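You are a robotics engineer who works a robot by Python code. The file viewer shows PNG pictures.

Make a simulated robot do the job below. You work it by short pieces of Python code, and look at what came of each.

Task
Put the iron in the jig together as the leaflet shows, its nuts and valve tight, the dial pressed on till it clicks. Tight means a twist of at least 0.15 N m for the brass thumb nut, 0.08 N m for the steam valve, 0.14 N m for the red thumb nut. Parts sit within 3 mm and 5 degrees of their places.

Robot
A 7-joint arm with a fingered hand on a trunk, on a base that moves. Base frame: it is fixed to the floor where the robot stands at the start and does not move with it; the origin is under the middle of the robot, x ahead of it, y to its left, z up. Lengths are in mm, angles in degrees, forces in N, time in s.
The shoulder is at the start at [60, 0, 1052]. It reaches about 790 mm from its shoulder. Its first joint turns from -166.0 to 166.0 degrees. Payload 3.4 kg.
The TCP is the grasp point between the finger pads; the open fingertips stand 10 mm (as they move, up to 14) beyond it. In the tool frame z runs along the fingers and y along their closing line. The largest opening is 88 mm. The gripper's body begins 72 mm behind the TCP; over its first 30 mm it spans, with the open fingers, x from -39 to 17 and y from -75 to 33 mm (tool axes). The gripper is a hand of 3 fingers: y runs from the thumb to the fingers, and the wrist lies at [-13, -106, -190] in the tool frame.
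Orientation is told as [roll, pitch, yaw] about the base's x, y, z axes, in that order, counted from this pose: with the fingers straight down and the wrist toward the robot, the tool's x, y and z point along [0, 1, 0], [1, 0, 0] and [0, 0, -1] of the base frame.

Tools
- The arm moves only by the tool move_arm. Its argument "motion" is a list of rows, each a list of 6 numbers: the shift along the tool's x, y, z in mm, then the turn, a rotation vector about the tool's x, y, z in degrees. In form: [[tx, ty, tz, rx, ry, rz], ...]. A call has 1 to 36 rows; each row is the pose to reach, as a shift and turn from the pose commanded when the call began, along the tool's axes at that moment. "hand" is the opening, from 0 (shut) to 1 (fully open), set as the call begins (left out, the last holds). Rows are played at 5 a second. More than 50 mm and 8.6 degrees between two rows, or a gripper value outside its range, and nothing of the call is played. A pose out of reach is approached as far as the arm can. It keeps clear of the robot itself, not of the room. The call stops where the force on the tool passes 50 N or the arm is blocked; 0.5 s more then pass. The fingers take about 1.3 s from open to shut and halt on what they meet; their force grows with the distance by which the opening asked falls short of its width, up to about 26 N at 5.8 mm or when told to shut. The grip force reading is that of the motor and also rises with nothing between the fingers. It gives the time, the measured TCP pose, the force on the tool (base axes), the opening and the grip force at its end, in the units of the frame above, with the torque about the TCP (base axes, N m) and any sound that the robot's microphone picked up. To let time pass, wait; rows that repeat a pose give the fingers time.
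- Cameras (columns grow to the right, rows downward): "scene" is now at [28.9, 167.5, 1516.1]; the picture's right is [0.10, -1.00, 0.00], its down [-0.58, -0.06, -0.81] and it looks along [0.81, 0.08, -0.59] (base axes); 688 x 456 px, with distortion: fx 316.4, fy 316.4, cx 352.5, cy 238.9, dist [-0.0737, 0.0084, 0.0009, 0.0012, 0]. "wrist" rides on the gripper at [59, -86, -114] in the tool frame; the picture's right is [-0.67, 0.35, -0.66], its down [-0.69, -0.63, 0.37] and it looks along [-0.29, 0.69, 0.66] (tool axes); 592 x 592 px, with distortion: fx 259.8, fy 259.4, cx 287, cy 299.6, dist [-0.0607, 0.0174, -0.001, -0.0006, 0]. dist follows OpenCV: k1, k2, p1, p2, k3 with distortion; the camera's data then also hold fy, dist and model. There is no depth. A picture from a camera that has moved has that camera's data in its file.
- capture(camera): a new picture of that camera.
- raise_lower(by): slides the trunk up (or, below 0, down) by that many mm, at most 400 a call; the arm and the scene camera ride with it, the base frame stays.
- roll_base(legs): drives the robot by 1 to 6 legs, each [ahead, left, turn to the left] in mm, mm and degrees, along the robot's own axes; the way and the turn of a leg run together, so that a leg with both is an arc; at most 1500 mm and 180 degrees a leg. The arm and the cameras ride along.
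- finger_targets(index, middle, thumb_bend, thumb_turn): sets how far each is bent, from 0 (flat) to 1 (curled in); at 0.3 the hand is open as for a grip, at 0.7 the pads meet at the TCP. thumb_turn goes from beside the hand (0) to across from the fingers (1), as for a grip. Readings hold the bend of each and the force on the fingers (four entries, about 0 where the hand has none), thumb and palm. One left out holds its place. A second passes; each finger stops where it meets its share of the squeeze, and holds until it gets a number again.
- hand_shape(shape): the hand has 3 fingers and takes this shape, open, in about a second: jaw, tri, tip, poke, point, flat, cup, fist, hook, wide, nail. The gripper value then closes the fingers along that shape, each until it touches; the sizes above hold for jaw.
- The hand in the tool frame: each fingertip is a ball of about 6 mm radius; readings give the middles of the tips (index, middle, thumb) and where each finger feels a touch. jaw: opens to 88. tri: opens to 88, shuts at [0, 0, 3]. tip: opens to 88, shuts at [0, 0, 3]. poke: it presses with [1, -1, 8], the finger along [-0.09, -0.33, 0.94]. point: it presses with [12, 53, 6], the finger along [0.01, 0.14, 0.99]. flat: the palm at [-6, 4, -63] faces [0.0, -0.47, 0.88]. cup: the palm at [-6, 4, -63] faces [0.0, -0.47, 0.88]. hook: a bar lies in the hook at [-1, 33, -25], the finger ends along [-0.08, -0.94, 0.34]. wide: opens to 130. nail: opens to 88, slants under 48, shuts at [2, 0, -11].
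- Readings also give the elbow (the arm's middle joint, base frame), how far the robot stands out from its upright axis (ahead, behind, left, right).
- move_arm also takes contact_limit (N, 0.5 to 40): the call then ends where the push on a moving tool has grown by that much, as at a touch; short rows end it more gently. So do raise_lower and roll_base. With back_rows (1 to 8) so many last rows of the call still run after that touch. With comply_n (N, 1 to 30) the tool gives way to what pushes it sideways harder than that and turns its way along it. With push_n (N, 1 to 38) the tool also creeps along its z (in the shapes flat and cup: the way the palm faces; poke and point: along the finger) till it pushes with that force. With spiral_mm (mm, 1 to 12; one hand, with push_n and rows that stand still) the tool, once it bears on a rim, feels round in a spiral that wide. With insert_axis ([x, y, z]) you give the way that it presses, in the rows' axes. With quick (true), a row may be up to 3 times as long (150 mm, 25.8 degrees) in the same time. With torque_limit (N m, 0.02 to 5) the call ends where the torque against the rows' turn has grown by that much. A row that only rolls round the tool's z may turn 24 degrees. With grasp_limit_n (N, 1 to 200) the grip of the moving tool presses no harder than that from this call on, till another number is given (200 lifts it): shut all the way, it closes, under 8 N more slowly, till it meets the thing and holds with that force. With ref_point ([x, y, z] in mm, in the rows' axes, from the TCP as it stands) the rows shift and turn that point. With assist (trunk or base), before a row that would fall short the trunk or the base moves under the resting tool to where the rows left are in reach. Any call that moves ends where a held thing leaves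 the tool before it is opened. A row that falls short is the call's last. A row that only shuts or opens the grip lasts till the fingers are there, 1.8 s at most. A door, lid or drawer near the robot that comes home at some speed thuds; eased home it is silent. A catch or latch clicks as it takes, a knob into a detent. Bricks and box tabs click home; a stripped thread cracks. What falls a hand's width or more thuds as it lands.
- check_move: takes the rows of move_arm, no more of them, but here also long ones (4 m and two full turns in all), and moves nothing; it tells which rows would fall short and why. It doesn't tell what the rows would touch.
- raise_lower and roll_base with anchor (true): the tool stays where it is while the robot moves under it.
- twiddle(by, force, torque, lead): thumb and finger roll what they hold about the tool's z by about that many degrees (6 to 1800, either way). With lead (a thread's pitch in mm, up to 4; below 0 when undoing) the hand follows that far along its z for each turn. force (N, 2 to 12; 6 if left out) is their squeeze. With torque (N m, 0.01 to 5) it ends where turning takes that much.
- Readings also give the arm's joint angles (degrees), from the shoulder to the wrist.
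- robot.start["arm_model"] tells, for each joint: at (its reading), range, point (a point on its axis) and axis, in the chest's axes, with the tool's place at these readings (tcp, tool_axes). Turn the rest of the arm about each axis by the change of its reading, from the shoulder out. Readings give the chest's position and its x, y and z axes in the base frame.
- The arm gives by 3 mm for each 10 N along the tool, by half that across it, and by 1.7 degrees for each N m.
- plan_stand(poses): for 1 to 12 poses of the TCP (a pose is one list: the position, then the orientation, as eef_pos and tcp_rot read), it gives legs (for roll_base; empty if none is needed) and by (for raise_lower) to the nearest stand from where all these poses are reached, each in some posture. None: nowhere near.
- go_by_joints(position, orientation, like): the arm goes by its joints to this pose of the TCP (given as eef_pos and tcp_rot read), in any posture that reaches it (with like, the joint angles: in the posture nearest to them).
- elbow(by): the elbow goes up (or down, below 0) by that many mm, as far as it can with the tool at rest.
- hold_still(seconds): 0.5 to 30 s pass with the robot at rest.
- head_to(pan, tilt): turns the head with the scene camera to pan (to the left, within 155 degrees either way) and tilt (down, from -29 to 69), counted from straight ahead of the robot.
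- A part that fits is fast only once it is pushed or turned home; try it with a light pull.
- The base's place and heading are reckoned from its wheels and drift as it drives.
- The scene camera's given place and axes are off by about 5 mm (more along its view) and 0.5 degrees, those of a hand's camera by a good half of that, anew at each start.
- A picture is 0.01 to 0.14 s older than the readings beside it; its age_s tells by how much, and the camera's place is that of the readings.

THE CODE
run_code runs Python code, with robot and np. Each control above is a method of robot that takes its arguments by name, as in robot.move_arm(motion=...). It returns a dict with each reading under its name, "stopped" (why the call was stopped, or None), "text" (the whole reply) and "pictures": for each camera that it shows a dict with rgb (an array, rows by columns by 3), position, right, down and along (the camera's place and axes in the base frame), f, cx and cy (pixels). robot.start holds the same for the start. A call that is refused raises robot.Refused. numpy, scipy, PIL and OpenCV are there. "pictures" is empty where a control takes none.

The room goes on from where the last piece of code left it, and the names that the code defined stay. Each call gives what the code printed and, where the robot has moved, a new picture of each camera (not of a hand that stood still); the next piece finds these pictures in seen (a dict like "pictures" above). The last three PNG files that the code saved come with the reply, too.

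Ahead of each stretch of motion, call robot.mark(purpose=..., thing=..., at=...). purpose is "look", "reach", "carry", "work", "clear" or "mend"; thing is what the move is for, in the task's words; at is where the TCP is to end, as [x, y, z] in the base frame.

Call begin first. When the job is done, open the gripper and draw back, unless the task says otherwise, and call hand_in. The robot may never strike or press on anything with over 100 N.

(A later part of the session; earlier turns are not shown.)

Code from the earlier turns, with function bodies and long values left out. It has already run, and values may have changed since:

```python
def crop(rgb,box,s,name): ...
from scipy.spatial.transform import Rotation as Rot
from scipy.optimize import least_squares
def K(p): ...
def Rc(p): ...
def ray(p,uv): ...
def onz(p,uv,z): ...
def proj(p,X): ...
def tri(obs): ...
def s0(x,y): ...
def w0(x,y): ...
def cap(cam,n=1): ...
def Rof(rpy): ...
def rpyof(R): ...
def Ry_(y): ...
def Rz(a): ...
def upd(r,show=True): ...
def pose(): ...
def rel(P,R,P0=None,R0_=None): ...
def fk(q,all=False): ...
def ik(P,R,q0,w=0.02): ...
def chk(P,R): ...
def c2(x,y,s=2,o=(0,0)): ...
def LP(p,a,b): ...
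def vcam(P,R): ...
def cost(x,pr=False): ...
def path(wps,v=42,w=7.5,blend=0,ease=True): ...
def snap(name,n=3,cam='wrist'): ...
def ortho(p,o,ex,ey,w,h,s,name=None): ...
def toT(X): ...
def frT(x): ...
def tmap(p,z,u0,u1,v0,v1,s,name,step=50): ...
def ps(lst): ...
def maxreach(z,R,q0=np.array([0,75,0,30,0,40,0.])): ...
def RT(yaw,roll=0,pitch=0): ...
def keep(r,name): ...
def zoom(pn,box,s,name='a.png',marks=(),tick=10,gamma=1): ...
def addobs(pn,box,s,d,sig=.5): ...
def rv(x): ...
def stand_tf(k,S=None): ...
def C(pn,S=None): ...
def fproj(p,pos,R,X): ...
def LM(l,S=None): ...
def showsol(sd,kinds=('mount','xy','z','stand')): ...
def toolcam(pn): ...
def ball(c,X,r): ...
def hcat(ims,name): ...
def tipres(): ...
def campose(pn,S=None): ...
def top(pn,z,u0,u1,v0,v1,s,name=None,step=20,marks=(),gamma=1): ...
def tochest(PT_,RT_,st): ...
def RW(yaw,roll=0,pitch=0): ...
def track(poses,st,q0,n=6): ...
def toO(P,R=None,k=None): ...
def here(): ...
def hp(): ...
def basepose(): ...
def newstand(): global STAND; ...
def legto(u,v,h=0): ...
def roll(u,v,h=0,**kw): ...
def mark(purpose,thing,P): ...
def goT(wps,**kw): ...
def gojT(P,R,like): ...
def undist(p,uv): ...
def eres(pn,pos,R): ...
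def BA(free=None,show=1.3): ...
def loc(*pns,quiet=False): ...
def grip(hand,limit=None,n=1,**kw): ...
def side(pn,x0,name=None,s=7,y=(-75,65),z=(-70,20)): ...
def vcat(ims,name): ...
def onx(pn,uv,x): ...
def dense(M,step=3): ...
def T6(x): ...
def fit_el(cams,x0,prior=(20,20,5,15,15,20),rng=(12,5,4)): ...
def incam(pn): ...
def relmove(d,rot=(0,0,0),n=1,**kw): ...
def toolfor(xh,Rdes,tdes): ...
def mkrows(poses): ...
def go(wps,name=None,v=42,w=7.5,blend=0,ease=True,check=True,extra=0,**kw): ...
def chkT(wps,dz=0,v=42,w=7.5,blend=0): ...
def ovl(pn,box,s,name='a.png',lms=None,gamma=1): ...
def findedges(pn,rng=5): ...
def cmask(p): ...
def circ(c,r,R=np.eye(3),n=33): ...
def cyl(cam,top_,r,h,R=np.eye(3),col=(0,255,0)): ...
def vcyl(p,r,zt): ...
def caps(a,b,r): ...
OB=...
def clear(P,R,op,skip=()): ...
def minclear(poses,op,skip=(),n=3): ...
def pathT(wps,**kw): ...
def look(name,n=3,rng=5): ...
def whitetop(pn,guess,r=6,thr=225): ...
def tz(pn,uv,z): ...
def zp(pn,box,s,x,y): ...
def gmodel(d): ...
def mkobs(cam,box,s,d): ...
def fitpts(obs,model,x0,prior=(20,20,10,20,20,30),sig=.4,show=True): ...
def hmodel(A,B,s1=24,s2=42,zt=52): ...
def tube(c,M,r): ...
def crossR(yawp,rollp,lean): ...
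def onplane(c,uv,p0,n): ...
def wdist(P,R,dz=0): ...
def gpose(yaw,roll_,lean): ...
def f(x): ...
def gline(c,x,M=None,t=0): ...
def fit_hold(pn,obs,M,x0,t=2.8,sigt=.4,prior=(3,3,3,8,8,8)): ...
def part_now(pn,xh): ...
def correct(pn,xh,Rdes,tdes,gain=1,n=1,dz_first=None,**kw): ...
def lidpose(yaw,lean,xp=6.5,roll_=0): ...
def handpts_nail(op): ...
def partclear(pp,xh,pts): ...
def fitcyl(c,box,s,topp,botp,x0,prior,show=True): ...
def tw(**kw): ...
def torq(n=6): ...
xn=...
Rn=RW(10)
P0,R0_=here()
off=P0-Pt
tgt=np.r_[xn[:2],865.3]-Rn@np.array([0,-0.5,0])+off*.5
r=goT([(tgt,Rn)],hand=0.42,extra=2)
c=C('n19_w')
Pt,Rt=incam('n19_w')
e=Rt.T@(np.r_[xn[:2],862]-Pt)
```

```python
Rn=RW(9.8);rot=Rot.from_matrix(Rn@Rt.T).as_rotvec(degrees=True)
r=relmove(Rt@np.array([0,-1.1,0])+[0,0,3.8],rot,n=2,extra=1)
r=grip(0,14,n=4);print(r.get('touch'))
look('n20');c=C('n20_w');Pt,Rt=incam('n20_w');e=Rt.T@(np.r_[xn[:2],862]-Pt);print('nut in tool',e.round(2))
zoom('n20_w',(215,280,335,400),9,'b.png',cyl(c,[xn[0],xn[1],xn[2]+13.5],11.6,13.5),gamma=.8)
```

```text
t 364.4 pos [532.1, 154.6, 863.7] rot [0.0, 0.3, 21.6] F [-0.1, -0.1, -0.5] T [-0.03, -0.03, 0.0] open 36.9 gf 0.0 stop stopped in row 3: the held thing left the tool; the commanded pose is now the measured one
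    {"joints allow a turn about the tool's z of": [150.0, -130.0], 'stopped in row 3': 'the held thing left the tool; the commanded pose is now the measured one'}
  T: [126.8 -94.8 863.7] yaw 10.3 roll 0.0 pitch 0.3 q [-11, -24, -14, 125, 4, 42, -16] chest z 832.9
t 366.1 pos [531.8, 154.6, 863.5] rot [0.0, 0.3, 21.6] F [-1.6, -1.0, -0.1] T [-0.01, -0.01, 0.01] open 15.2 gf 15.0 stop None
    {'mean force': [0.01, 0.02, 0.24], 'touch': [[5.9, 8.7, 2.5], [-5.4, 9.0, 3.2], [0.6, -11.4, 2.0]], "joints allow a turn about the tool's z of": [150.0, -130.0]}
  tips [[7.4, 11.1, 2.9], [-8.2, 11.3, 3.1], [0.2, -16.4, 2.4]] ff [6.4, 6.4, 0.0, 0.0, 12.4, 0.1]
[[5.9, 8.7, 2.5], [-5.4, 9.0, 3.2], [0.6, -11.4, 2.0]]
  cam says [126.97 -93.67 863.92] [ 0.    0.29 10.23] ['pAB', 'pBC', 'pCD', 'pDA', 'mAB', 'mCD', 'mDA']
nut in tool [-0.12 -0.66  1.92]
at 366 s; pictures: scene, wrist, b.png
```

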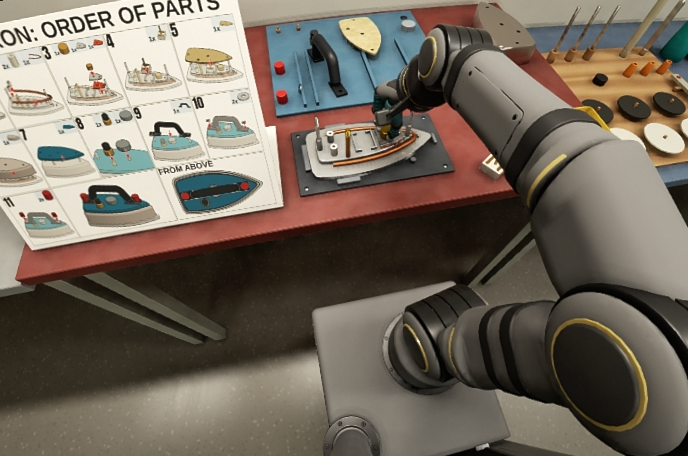

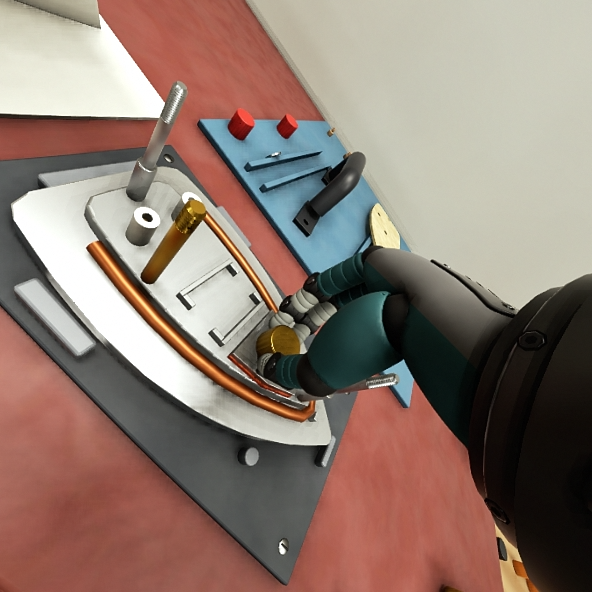

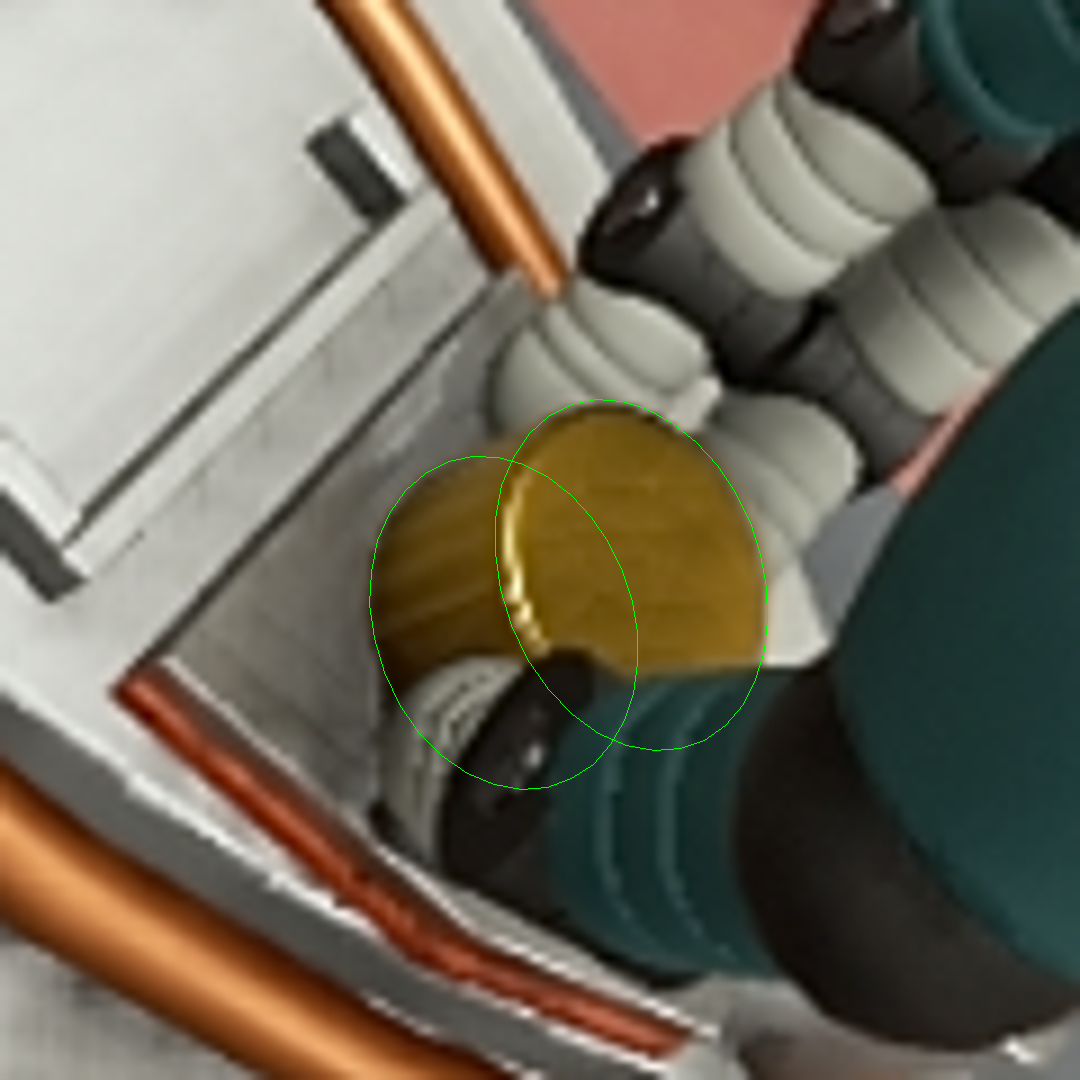

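```python
r=grip(0,24,n=3);print(r.get('touch'))
def twist(deg,lim,cen=(0,-0.7,0),step=1.5):
    n=max(1,int(np.ceil(abs(deg)/step)));rows=[[0,0,0,0,0,deg*k/n] for k in range(1,n+1)]
    r=upd(robot.move_arm(motion=rows,torque_limit=lim,ref_point=list(cen)));hp();print('  ',r['fingertips'],r['finger forces'],r.get('touch'));return r
r=twist(12,0.12);torq(4)
```

```text
t 367.0 pos [532.7, 156.0, 863.5] rot [-0.2, 0.3, 21.4] F [2.1, -1.8, 0.2] T [-0.02, -0.03, -0.04] open 10.8 gf 24.2 stop None
    {'mean force': [0.17, -0.81, -0.1], 'touch': [[7.3, 6.7, 2.9], [-2.7, 8.4, 4.2], [0.3, -12.7, 2.0]], "joints allow a turn about the tool's z of": [150.0, -130.0]}
  tips [[8.7, 8.2, 2.7], [-3.1, 12.1, 2.7], [0.2, -16.4, 2.4]] ff [9.1, 17.3, 0.2, 0.0, 23.9, 0.1]
[[7.3, 6.7, 2.9], [-2.7, 8.4, 4.2], [0.3, -12.7, 2.0]]
t 369.6 pos [533.2, 152.5, 863.3] rot [-0.3, 0.2, 9.3] F [0.7, -6.5, 0.5] T [-0.01, -0.1, -0.02] open 10.3 gf 24.2 stop None
    {'touch': [[8.2, 9.5, 2.8], [-3.5, 7.6, 6.9], [1.1, -12.0, 0.6]], "joints allow a turn about the tool's z of": [140.0, -140.0]}
  T: [127.5 -97.1 863.3] yaw -2.0 roll -0.3 pitch 0.2 q [-3, -24, -4, 126, -4, 42, 2] chest z 832.9
   [[7.7, 12.1, 3.1], [-7.2, 10.4, 3.0], [0.2, -15.0, 1.3]] [11.9, 16.3, 0.1, 0.1, 23.9, 0.1] [[8.2, 9.5, 2.8], [-3.5, 7.6, 6.9], [1.1, -12.0, 0.6]]
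  torque [-0.07 -0.11 -0.01] sd [0.03 0.01 0.02] F [-1.   -6.3  -0.18]
at 371 s; pictures: scene, wrist
```

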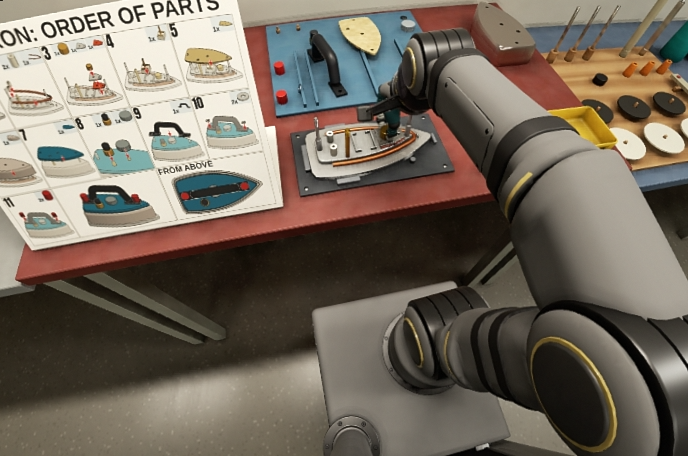

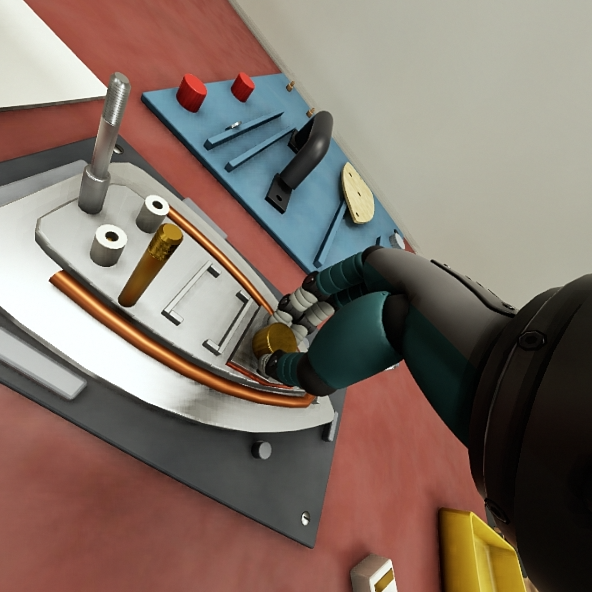

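```python
rows=[[0.8,0,0,0,0,4],[1.6,0,0,0,0,8],[2.0,0,0,0,0,12]]
r=upd(robot.move_arm(motion=rows,ref_point=[0,-0.7,0]));hp();print('  ',r['fingertips'],r['finger forces'],r.get('touch'))
for i in range(3):
    r=upd(robot.move_arm(motion=[[0]*6]));print('  ',r['fingertips'],r['finger forces'])
look('n21');c=C('n21_w');Pt,Rt=incam('n21_w');e=Rt.T@(np.r_[xn[:2],862]-Pt);print('nut in tool',e.round(2))
zoom('n21_w',(215,280,335,400),9,'b.png',cyl(c,[xn[0],xn[1],xn[2]+13.5],11.6,13.5),gamma=.8)
```

```text
t 372.0 pos [531.8, 154.1, 864.1] rot [-0.4, -0.2, -2.7] F [-1.6, -8.5, -0.4] T [-0.03, -0.12, 0.05] open 10.4 gf 23.1 stop None
    {'touch': [[7.3, 7.4, 2.7], [-3.9, 8.2, 5.2], [-2.9, -12.1, 1.1]], "joints allow a turn about the tool's z of": [120.0, -150.0]}
  T: [126.4 -95.2 864.1] yaw -14.0 roll -0.4 pitch -0.2 q [4, -24, 6, 126, -11, 43, 22] chest z 833.1
   [[9.4, 9.9, 3.0], [-5.3, 11.2, 3.5], [-4.2, -14.9, 2.0]] [11.0, 15.9, 0.0, 0.0, 25.0, 0.0] [[7.3, 7.4, 2.7], [-3.9, 8.2, 5.2], [-2.9, -12.1, 1.1]]
t 372.4 pos [531.7, 154.2, 864.0] rot [-0.4, -0.2, -2.7] F [-1.8, -7.1, -0.7] T [-0.05, -0.09, 0.08] open 10.4 gf 24.2 stop None
    {'mean force': [-1.31, -8.08, -0.07], 'touch': [[7.9, 8.4, 3.1], [-3.4, 8.7, 5.9], [-1.4, -12.6, 1.2]], "joints allow a turn about the tool's z of": [120.0, -150.0]}
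   [[9.4, 9.9, 3.0], [-5.3, 11.2, 3.5], [-2.6, -14.8, 1.9]] [11.0, 15.2, 0.0, 0.0, 25.5, 0.0]
t 372.7 pos [531.7, 154.1, 864.0] rot [-0.4, -0.2, -2.7] F [-1.5, -8.6, -0.6] T [-0.02, -0.05, 0.11] open 10.3 gf 23.8 stop None
    {'mean force': [-1.95, -7.91, -0.1], 'touch': [[6.8, 8.7, 2.7], [-3.7, 7.0, 5.3], [-2.4, -12.7, 1.5]], "joints allow a turn about the tool's z of": [120.0, -150.0]}
   [[9.4, 9.9, 3.0], [-5.3, 11.2, 3.5], [-2.6, -14.8, 1.9]] [11.1, 14.8, 0.0, 0.0, 25.6, 0.0]
t 373.1 pos [531.7, 154.1, 864.1] rot [-0.4, 0.0, -2.6] F [-2.1, -7.9, 0.0] T [0.0, -0.08, 0.1] open 10.7 gf 23.9 stop None
    {'mean force': [-1.98, -7.82, 0.1], 'touch': [[7.0, 7.5, 3.0], [-3.4, 8.1, 5.5], [-2.1, -12.0, 1.2]], "joints allow a turn about the tool's z of": [120.0, -150.0]}
   [[9.4, 9.9, 3.0], [-5.3, 11.2, 3.5], [-2.6, -14.8, 1.9]] [11.1, 14.4, 0.0, 0.1, 25.9, 0.0]
  cam says [127.2  -95.07 864.06] [ -0.38  -0.16 -13.9 ] ['pAB', 'pBC', 'pCD', 'pDA', 'mAB', 'mCD', 'mDA']
nut in tool [ 0.94 -1.12  2.05]
at 373 s; pictures: scene, wrist, b.png
```

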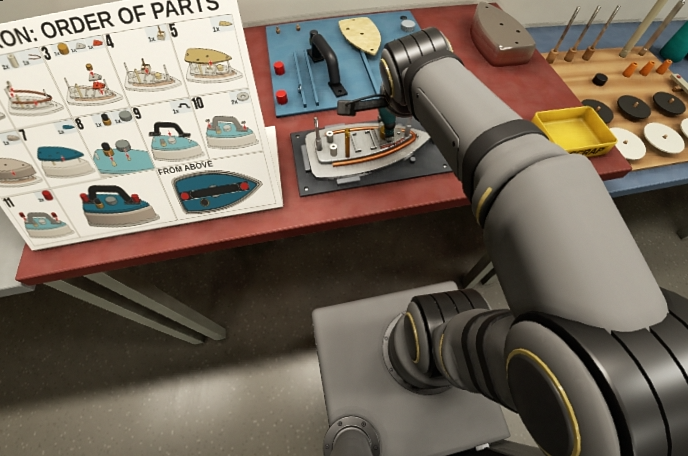

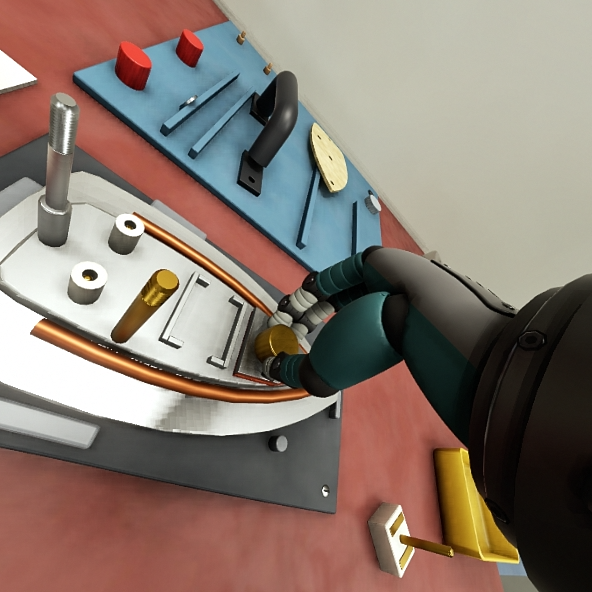

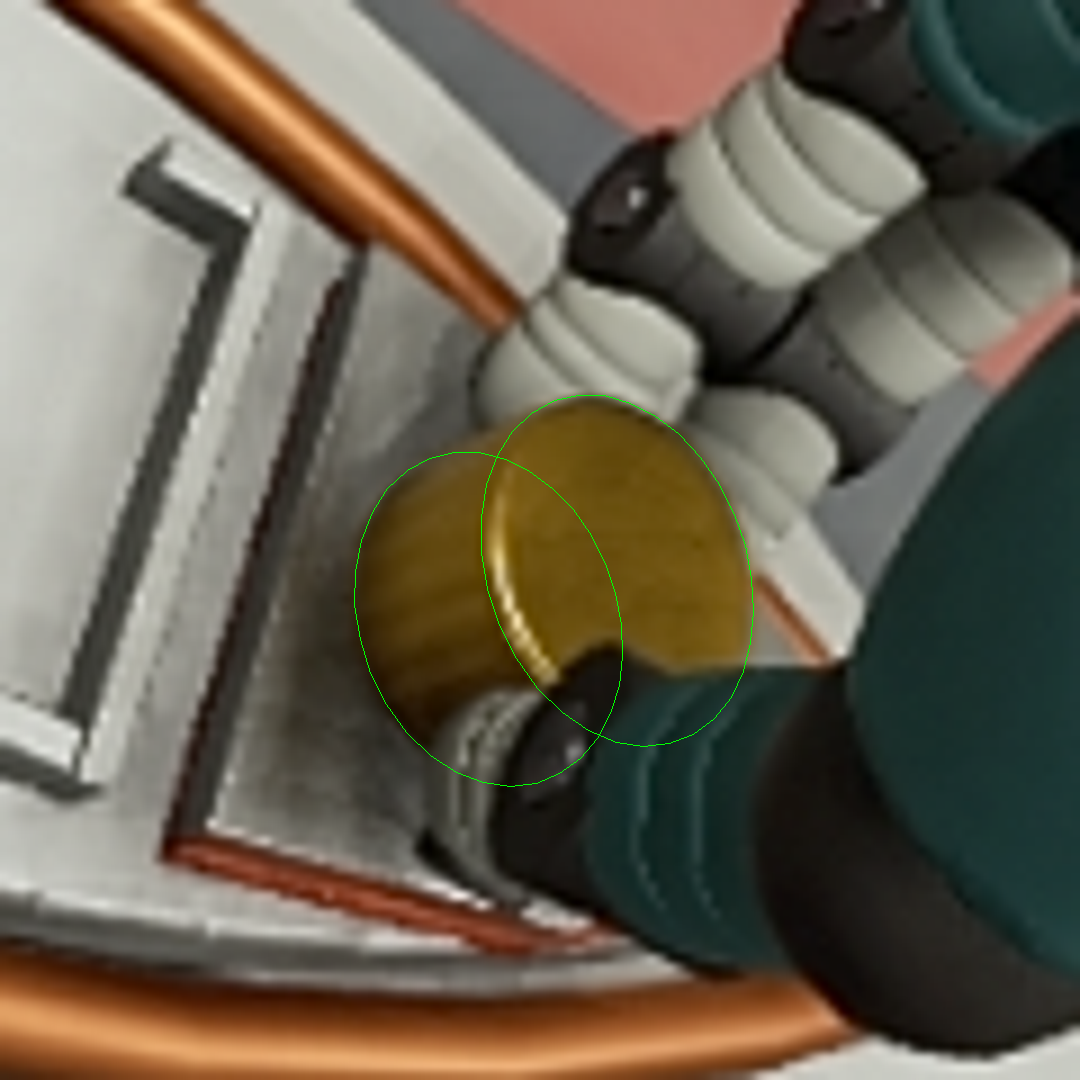

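```python
def step(rows,n=3):
    r=upd(robot.move_arm(motion=rows,ref_point=[0.5,-1,0]),False);T_=[r['ft_torque']];F_=[r['contact_force']]
    if r['stopped']: print(r['stopped'])
    for i in range(n):
        r=upd(robot.move_arm(motion=[[0]*6]),False);T_.append(r['ft_torque']);F_.append(r['contact_force'])
    hp();print('  Tz',np.round(np.array(T_)[:,2],2),'mean',np.mean(T_,0).round(3),'F',np.mean(F_,0).round(1),r['fingertips'],r['finger forces'],r.get('touch'));return np.mean(T_,0)[2]
tz_=step([[-0.8,0,0,0,0,4],[-1.6,0,0,0,0,8]])
```

```text
T: [123.5 -99.1 864.1] yaw -21.6 roll -0.3 pitch 0.0 q [8, -24, 11, 126, -15, 45, 32] chest z 832.8
  Tz [0.26 0.27 0.17 0.18] mean [-0.03 -0.12  0.22] F [ -1.5 -11.7   0.6] [[2.8, 13.3, 3.7], [-7.9, 4.2, 1.8], [1.4, -14.1, 1.7]] [18.8, 7.2, 0.0, 0.0, 24.9, 0.0] [[5.2, 10.5, 5.0], [-5.2, 2.9, 5.5], [3.0, -10.9, 0.5]]
at 376 s; pictures: scene, wrist
```

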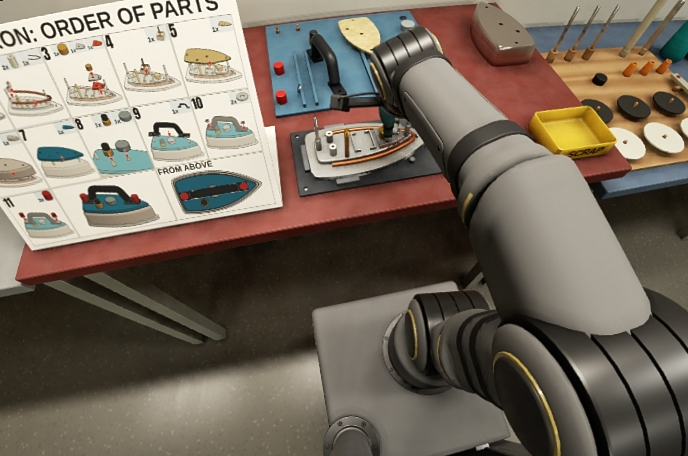

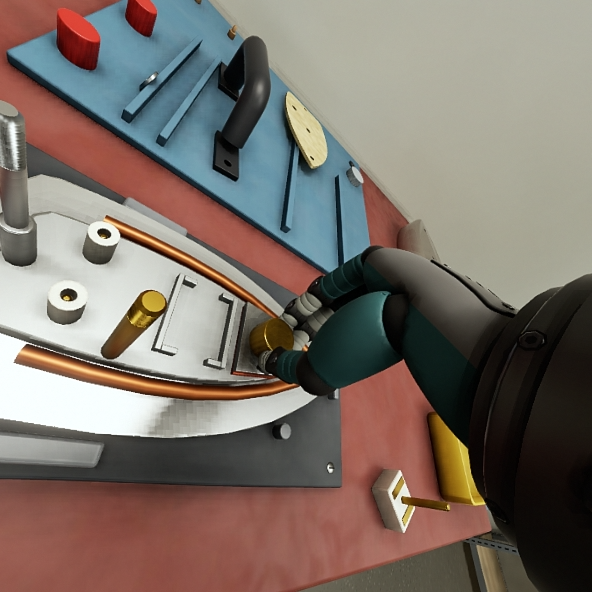

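```python
mark('clear','brass thumb nut',[125,-95,935])
r=grip(0.5,200,n=3);hp()
P0,R0_=here()
wps=[(P0+[0,4,22],R0_),(np.array([122,-88,940.]),RW(-5))]
print(minclear(pathT(wps,blend=.5,v=30),44,skip=('ls',)))
r=goT(wps,v=30,blend=.5)
look('t0');snap('t0',cam='scene');ovl('t0_w',(0,120,330,520),3,'a.png');zoom('t0_s',(440,110,560,210),9,'b.png')
```

```text
t 378.6 pos [529.3, 149.0, 864.0] rot [-0.4, -0.2, -10.1] F [-0.3, -0.2, 1.1] T [0.02, -0.01, 0.01] open 44.4 gf 0.0 stop None
    {'mean force': [-1.59, -3.02, 0.3], "joints allow a turn about the tool's z of": [120.0, -160.0]}
  tips [[7.2, 29.6, 2.9], [-7.3, 27.7, 3.6], [0.6, -28.1, 2.3]] ff [0.1, 0.0, 0.1, 0.0, 0.0, 0.0]
  T: [123.  -99.7 864. ] yaw -21.4 roll -0.4 pitch -0.2 q [8, -25, 10, 126, -15, 45, 32] chest z 833.5
[('fs2', 18.5), ('fs', 20.1), ('lp', 22.4)]
t 379.9 pos [528.0, 166.0, 939.5] rot [0.1, 0.1, 5.6] F [-0.4, -0.1, -0.9] T [0.01, 0.02, -0.02] open 44.4 gf 0.0 stop None
    {"joints allow a turn about the tool's z of": [100.0, -110.0]}
  T: [125.  -82.8 939.5] yaw -5.7 roll 0.1 pitch 0.1 q [0, -24, 1, 112, -5, 55, 9] chest z 833.5
  cam says [126.65 -82.61 938.52] [ 0.03  0.08 -5.72] ['pAB', 'pBC', 'pCD', 'pDA', 'mAB', 'mDA']
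at 380 s; pictures: scene, wrist, a.png, b.png
```

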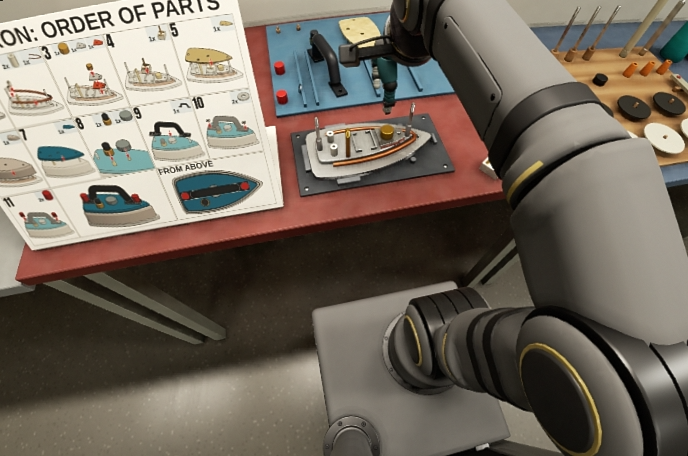

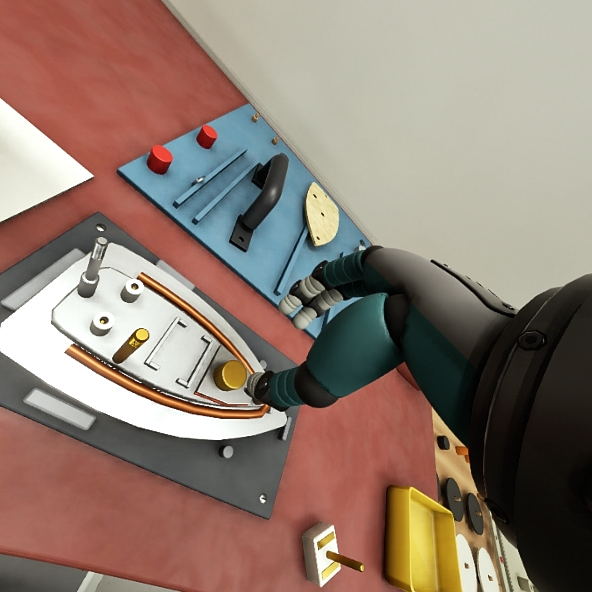

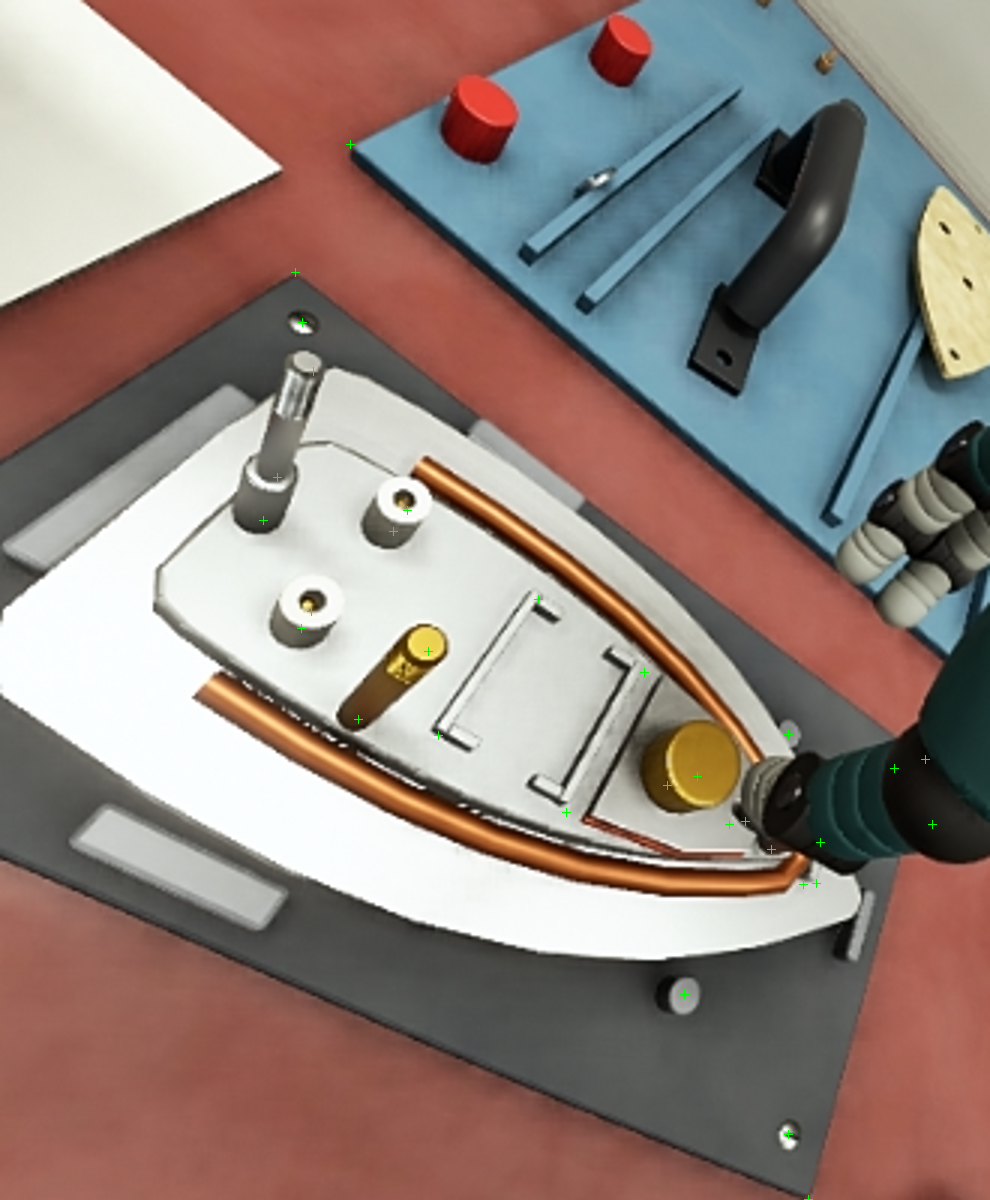

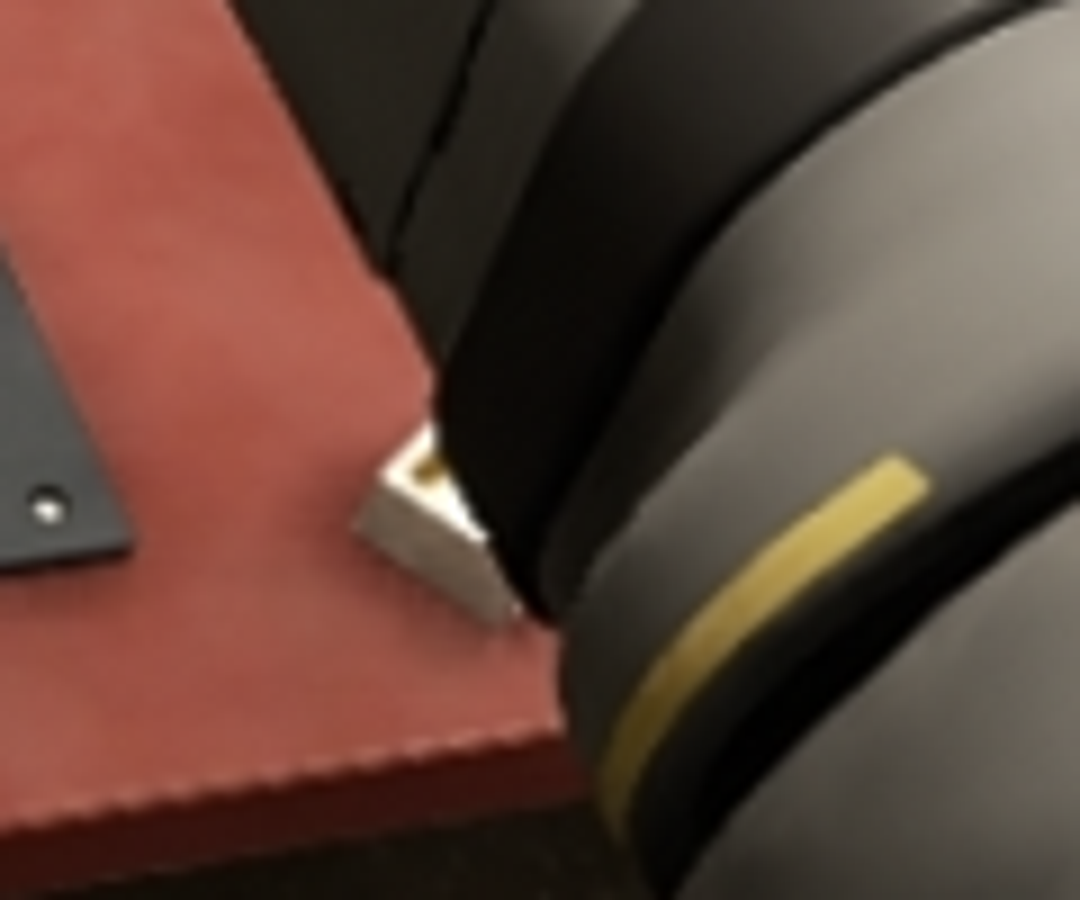

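```python
zoom('t0_w',(290,510,380,592),11,'a.png',gamma=1);zoom('t0_w',(110,300,260,420),7,'b.png',gamma=1.6)
```

```text
at 380 s; pictures: a.png, b.png
```

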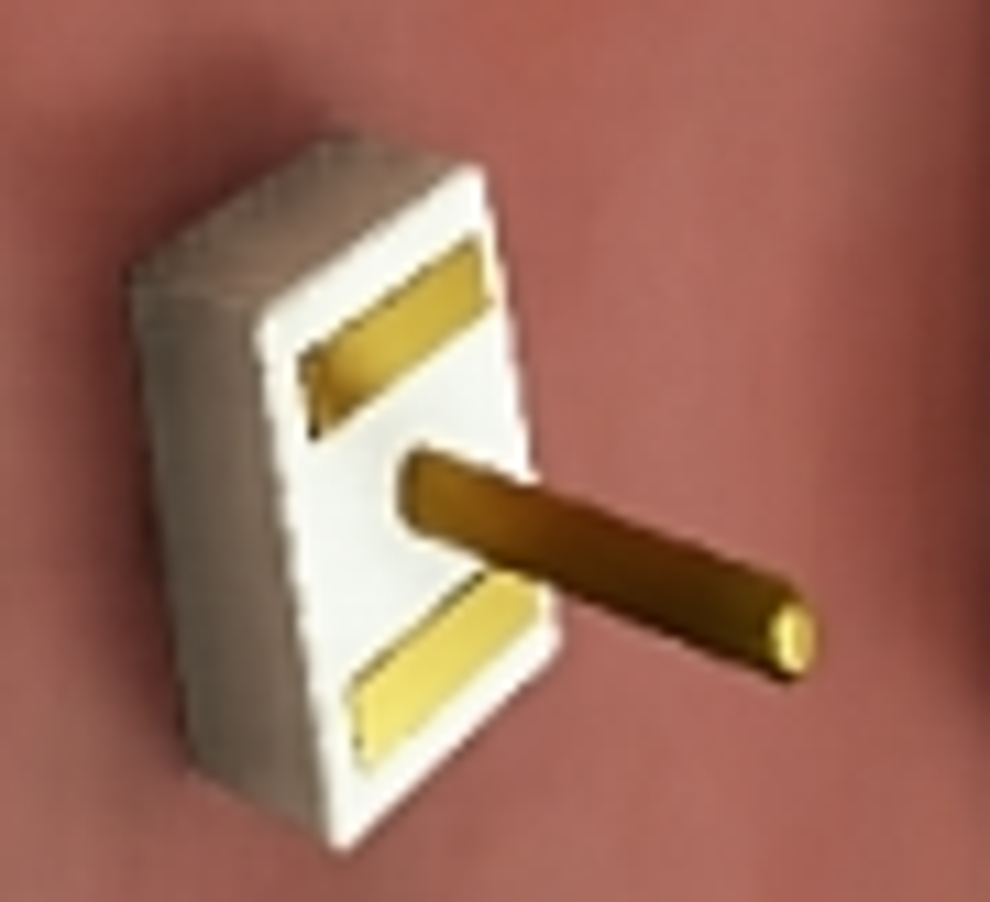

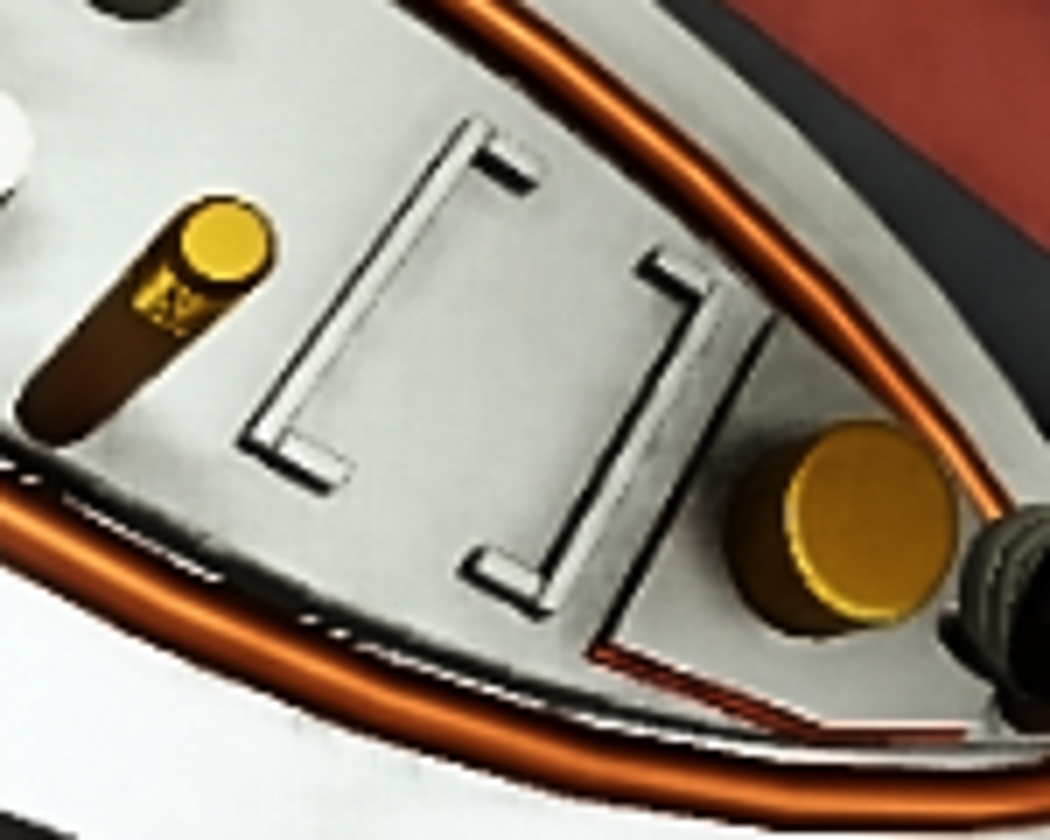

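```python
def tmodel(L,W,H,S):
    return dict(At=(L/2,W/2,H),Bt=(L/2,-W/2,H),Dt=(-L/2,-W/2,H),Ct=(-L/2,W/2,H),Ab=(L/2,W/2,0),Bb=(L/2,-W/2,0),Cb=(-L/2,W/2,0),Db=(-L/2,-W/2,0),sb=(0,0,H),st=(0,0,S))
ot=mkobs(C('t0_w'),(290,510),11,dict(At=(254,318),Bt=(480,163),Dt=(566,647),Ct=(340,857),Ab=(130,280),Bb=(335,128),Cb=(190,760),sb=(420,488),st=(795,638)))
ot+=mkobs(C('l6_w'),(240,500),7,dict(At=(243,283),Bt=(366,176),Dt=(345,515),Ab=(128,235),Bb=(250,135),Cb=(88,607),sb=(305,412),st=(612,550)))
def f(x):
    M=tmodel(*x[3:7]);R_=Rz(x[2]);t_=np.r_[x[:2],822.3]
    return np.concatenate([(proj(c,R_@np.array(M[k],float)+t_)[0]-uv)/.4 for c,k,uv in ot])
s=least_squares(f,[41,-268,31,35,28,15,54],loss='soft_l1');print(s.x.round(2),.4*np.sqrt(np.mean(s.fun**2)))
xt=np.r_[s.x[:2],822.3,0,0,s.x[2]];TD=s.x[3:7];TM=tmodel(*TD)
IR=np.zeros(3);IC=np.array([123.5,-55,0.])
def LI(k,ir=None):
    ir=IR if ir is None else ir;p=LM(k) if isinstance(k,str) else np.array(k,float);return Rz(ir[2])@(p-IC)+IC+[ir[0],ir[1],0]
def iron_fit(obs):
    global IR
    def f(x): return np.r_[np.concatenate([(proj(c,LI(k if k!='nut' else [123.53,-95.62,868.6],x))[0]-uv)/.4 for c,k,uv in obs]),(x-IR)/[4,4,3]]
    s=least_squares(f,IR,loss='soft_l1');IR=s.x;print('iron',IR.round(2),'res px',(s.fun[:-3]*.4).round(1))
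    for k,l in (('rs','rs:stud'),('rs2','rs:stud'),('fs','fs:stud'),('fs2','fs:stud'),('pipe','pipe:pipe'),('ls','ls:ls')): OB[k]=('c',LI(l)[:2],*OB[k][2:])
iron_fit(mkobs(C('t0_w'),(110,300),7,{'k1:k':(257,432),'k2:k':(474,114),'k3:k':(726,284),'k4:k':(556,606),'pipe:pipe':(225,240),'nut':(868,523)}))
OB['ls']=vcyl(LI('ls:ls'),11.6,869);OB.pop('bn');OB.pop('lp')
c=C('t0_w')
for uv in [(293,432),(486,140),(703,290),(540,572)]: print(onz(c,c2(*uv,7,(110,300)),853.5).round(1))
```

```text
[  41.21 -269.03   33.22   35.05   28.88   16.62   54.12] 0.6350229072802287
iron [2.05 1.99 1.39] res px [-1.   0.4  0.4  0.2  0.2 -0.2 -0.3  0.3 -0.  -0.2  0.7 -1.1]
[106.  -38.1 853.5]
[144.7 -36.6 853.5]
[145.  -67.5 853.5]
[107.  -67.7 853.5]
at 380 s; pictures: none, as the robot has not moved
```

```python
Rn=RW(xt[5]);Pg=np.r_[xt[:2],836.8]
mark('reach','thermostat',Pg)
wps=[(np.array([85,-170,945.]),RW(12)),(Pg+[0,0,75],Rn),(Pg+[0,0,22],Rn)]
print(minclear(pathT(wps,blend=.8),55),chkT(wps+[(Pg,Rn)],blend=.8))
r=goT(wps,blend=.8,hand=0.62,extra=1);print(r['fingertips'])
look('t1');c=C('t1_w')
def tline(c,x):
    R_,t_=T6(x);g=lambda ks:proj(c,np.array([R_@np.array(TM[k],float)+t_ for k in ks]))
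    return [(g(['At','Bt','Dt','Ct','At']),(0,255,0),'l'),(g(['Ab','Bb','Db','Cb','Ab']),(0,255,255),'l'),(g(['sb','st']),(255,0,0),'l')]
zoom('t1_w',(215,280,345,410),8,'a.png',tline(c,xt))
```

```text
[('fs', 18.8), ('therm', 21.3), ('fs2', 61.7)] every row is in reach
t 382.1 pos [482.7, -31.8, 860.1] rot [0.3, 0.1, 44.7] F [-0.5, 0.9, 0.2] T [-0.03, 0.02, 0.01] open 52.4 gf 0.1 stop None
    {"joints allow a turn about the tool's z of": [30.0, -90.0]}
  T: [  42.  -268.   860.1] yaw 33.4 roll 0.3 pitch 0.1 q [-22, -25, -61, 114, 14, 68, -77] chest z 833.5
[[7.3, 33.0, 3.3], [-6.0, 33.5, 2.5], [0.2, -34.1, 2.3]]
t1_w [('pA:plate', 'pB:plate', -0.7)]
  cam says [  42.95 -268.11  859.64] [ 0.17  0.03 33.33] ['pAB', 'pBC', 'pCD', 'pDA', 'mAB', 'mDA']
at 382 s; pictures: scene, wrist, a.png
```

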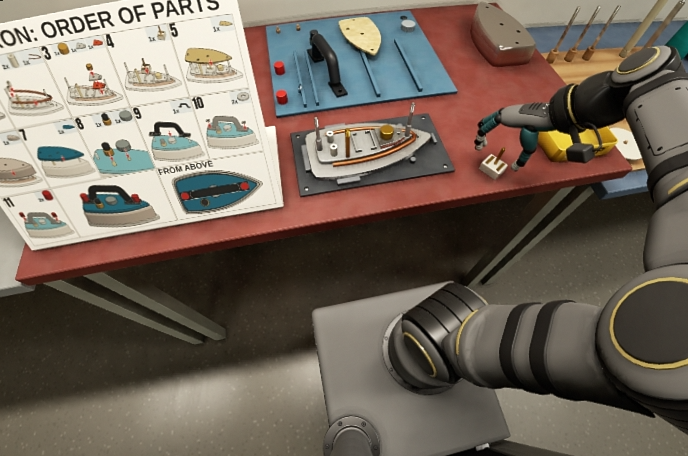

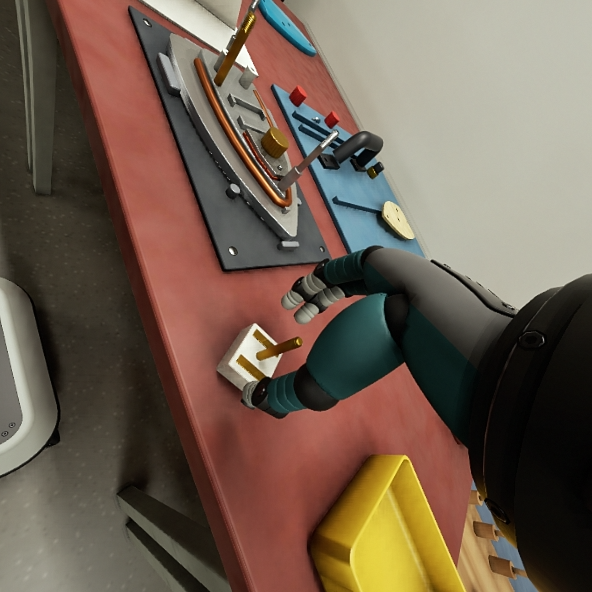

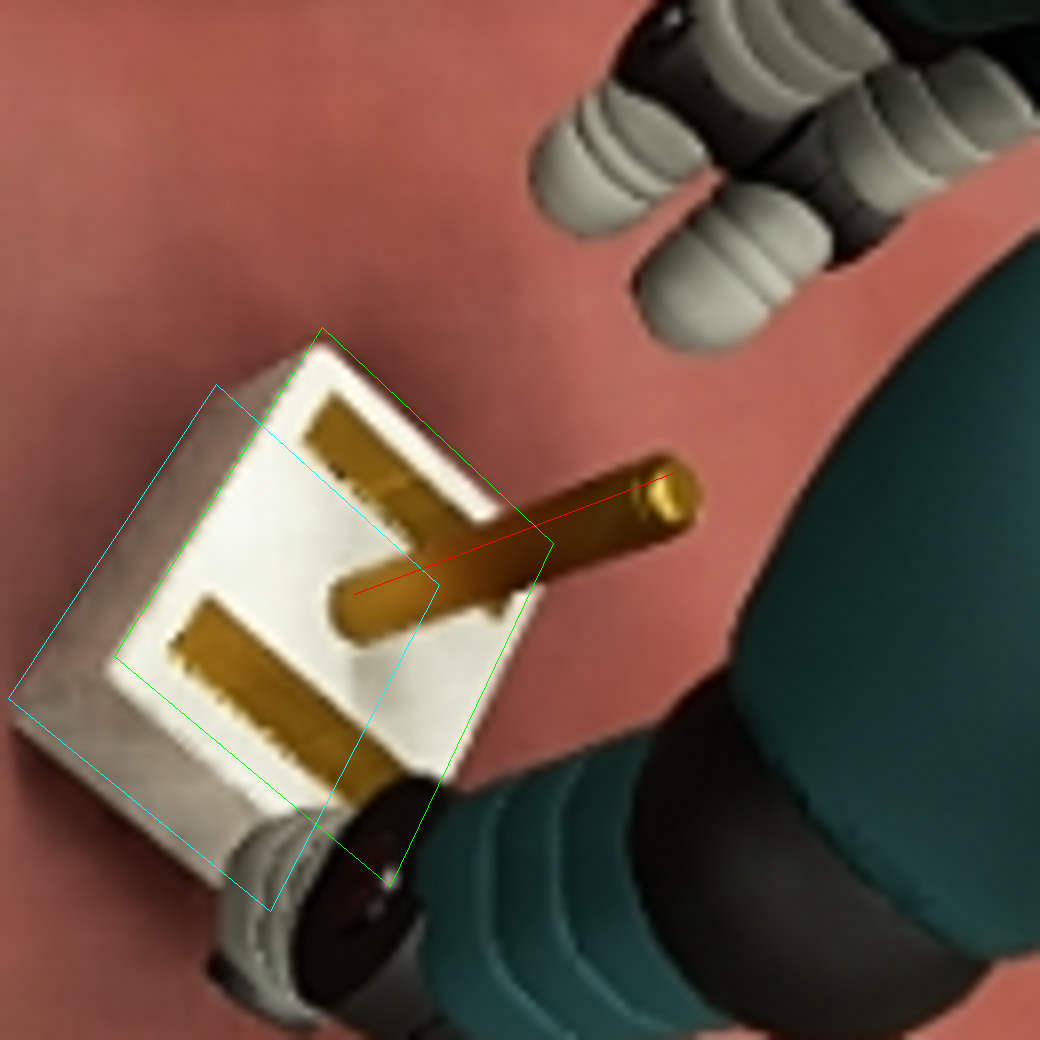

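```python
ot2=mkobs(C('t1_w'),(215,280),8,dict(At=(320,341),Ct=(103,672),Cb=(10,714),sb=(360,610),st=(672,493)))
def f(x):
    M=tmodel(*x[3:7]);R_=Rz(x[2]);t_=np.r_[x[:2],822.3]
    return np.r_[np.concatenate([(proj(c,R_@np.array(M[k],float)+t_)[0]-uv)/.4 for c,k,uv in ot2]),np.concatenate([(proj(c,R_@np.array(M[k],float)+t_+np.r_[x[7:9],0])[0]-uv)/.6 for c,k,uv in ot]),x[7:9]/1.5]
s=least_squares(f,np.r_[s.x[:7],0,0],loss='soft_l1');print(s.x.round(2),.4*np.sqrt(np.mean(s.fun[:10]**2)))
xt=np.r_[s.x[:2],822.3,0,0,s.x[2]];TD=s.x[3:7];TM=tmodel(*TD)
Pt,Rt=incam('t1_w');Rn=RW(xt[5]);d=np.r_[xt[:2],836.6]-Rn@np.array([0.3,-1,0])-Pt;rot=Rot.from_matrix(Rn@Rt.T).as_rotvec(degrees=True);print(d.round(2),rot.round(2))
r=relmove(d,rot,n=3,extra=1,contact_limit=2)
look('t2');Pt,Rt=incam('t2_w');print('block in tool',(Rt.T@(xt[:3]-Pt)).round(2))
zoom('t2_w',(215,280,345,410),8,'a.png',tline(C('t2_w'),xt))
```

```text
[  40.86 -270.2    33.24   35.11   29.28   16.32   53.75    0.33    0.79] 0.4205074933916635
[ -1.08  -1.79 -23.04] [-0.12 -0.12 -0.09]
t 383.5 pos [482.6, -35.4, 835.8] rot [0.2, 0.1, 44.7] F [-0.4, 0.1, -0.5] T [-0.01, 0.01, 0.0] open 52.4 gf 0.0 stop None
    {"joints allow a turn about the tool's z of": [30.0, -120.0]}
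  T: [  41.2 -271.5  835.8] yaw 33.4 roll 0.2 pitch 0.1 q [-23, -25, -64, 118, 14, 64, -80] chest z 833.5
  cam says [  41.73 -270.43  836.51] [ 0.19  0.09 33.33] ['pBC', 'pCD', 'pDA', 'mAB', 'mDA']
block in tool [ 0.62 -0.58 14.21]
at 384 s; pictures: scene, wrist, a.png
```

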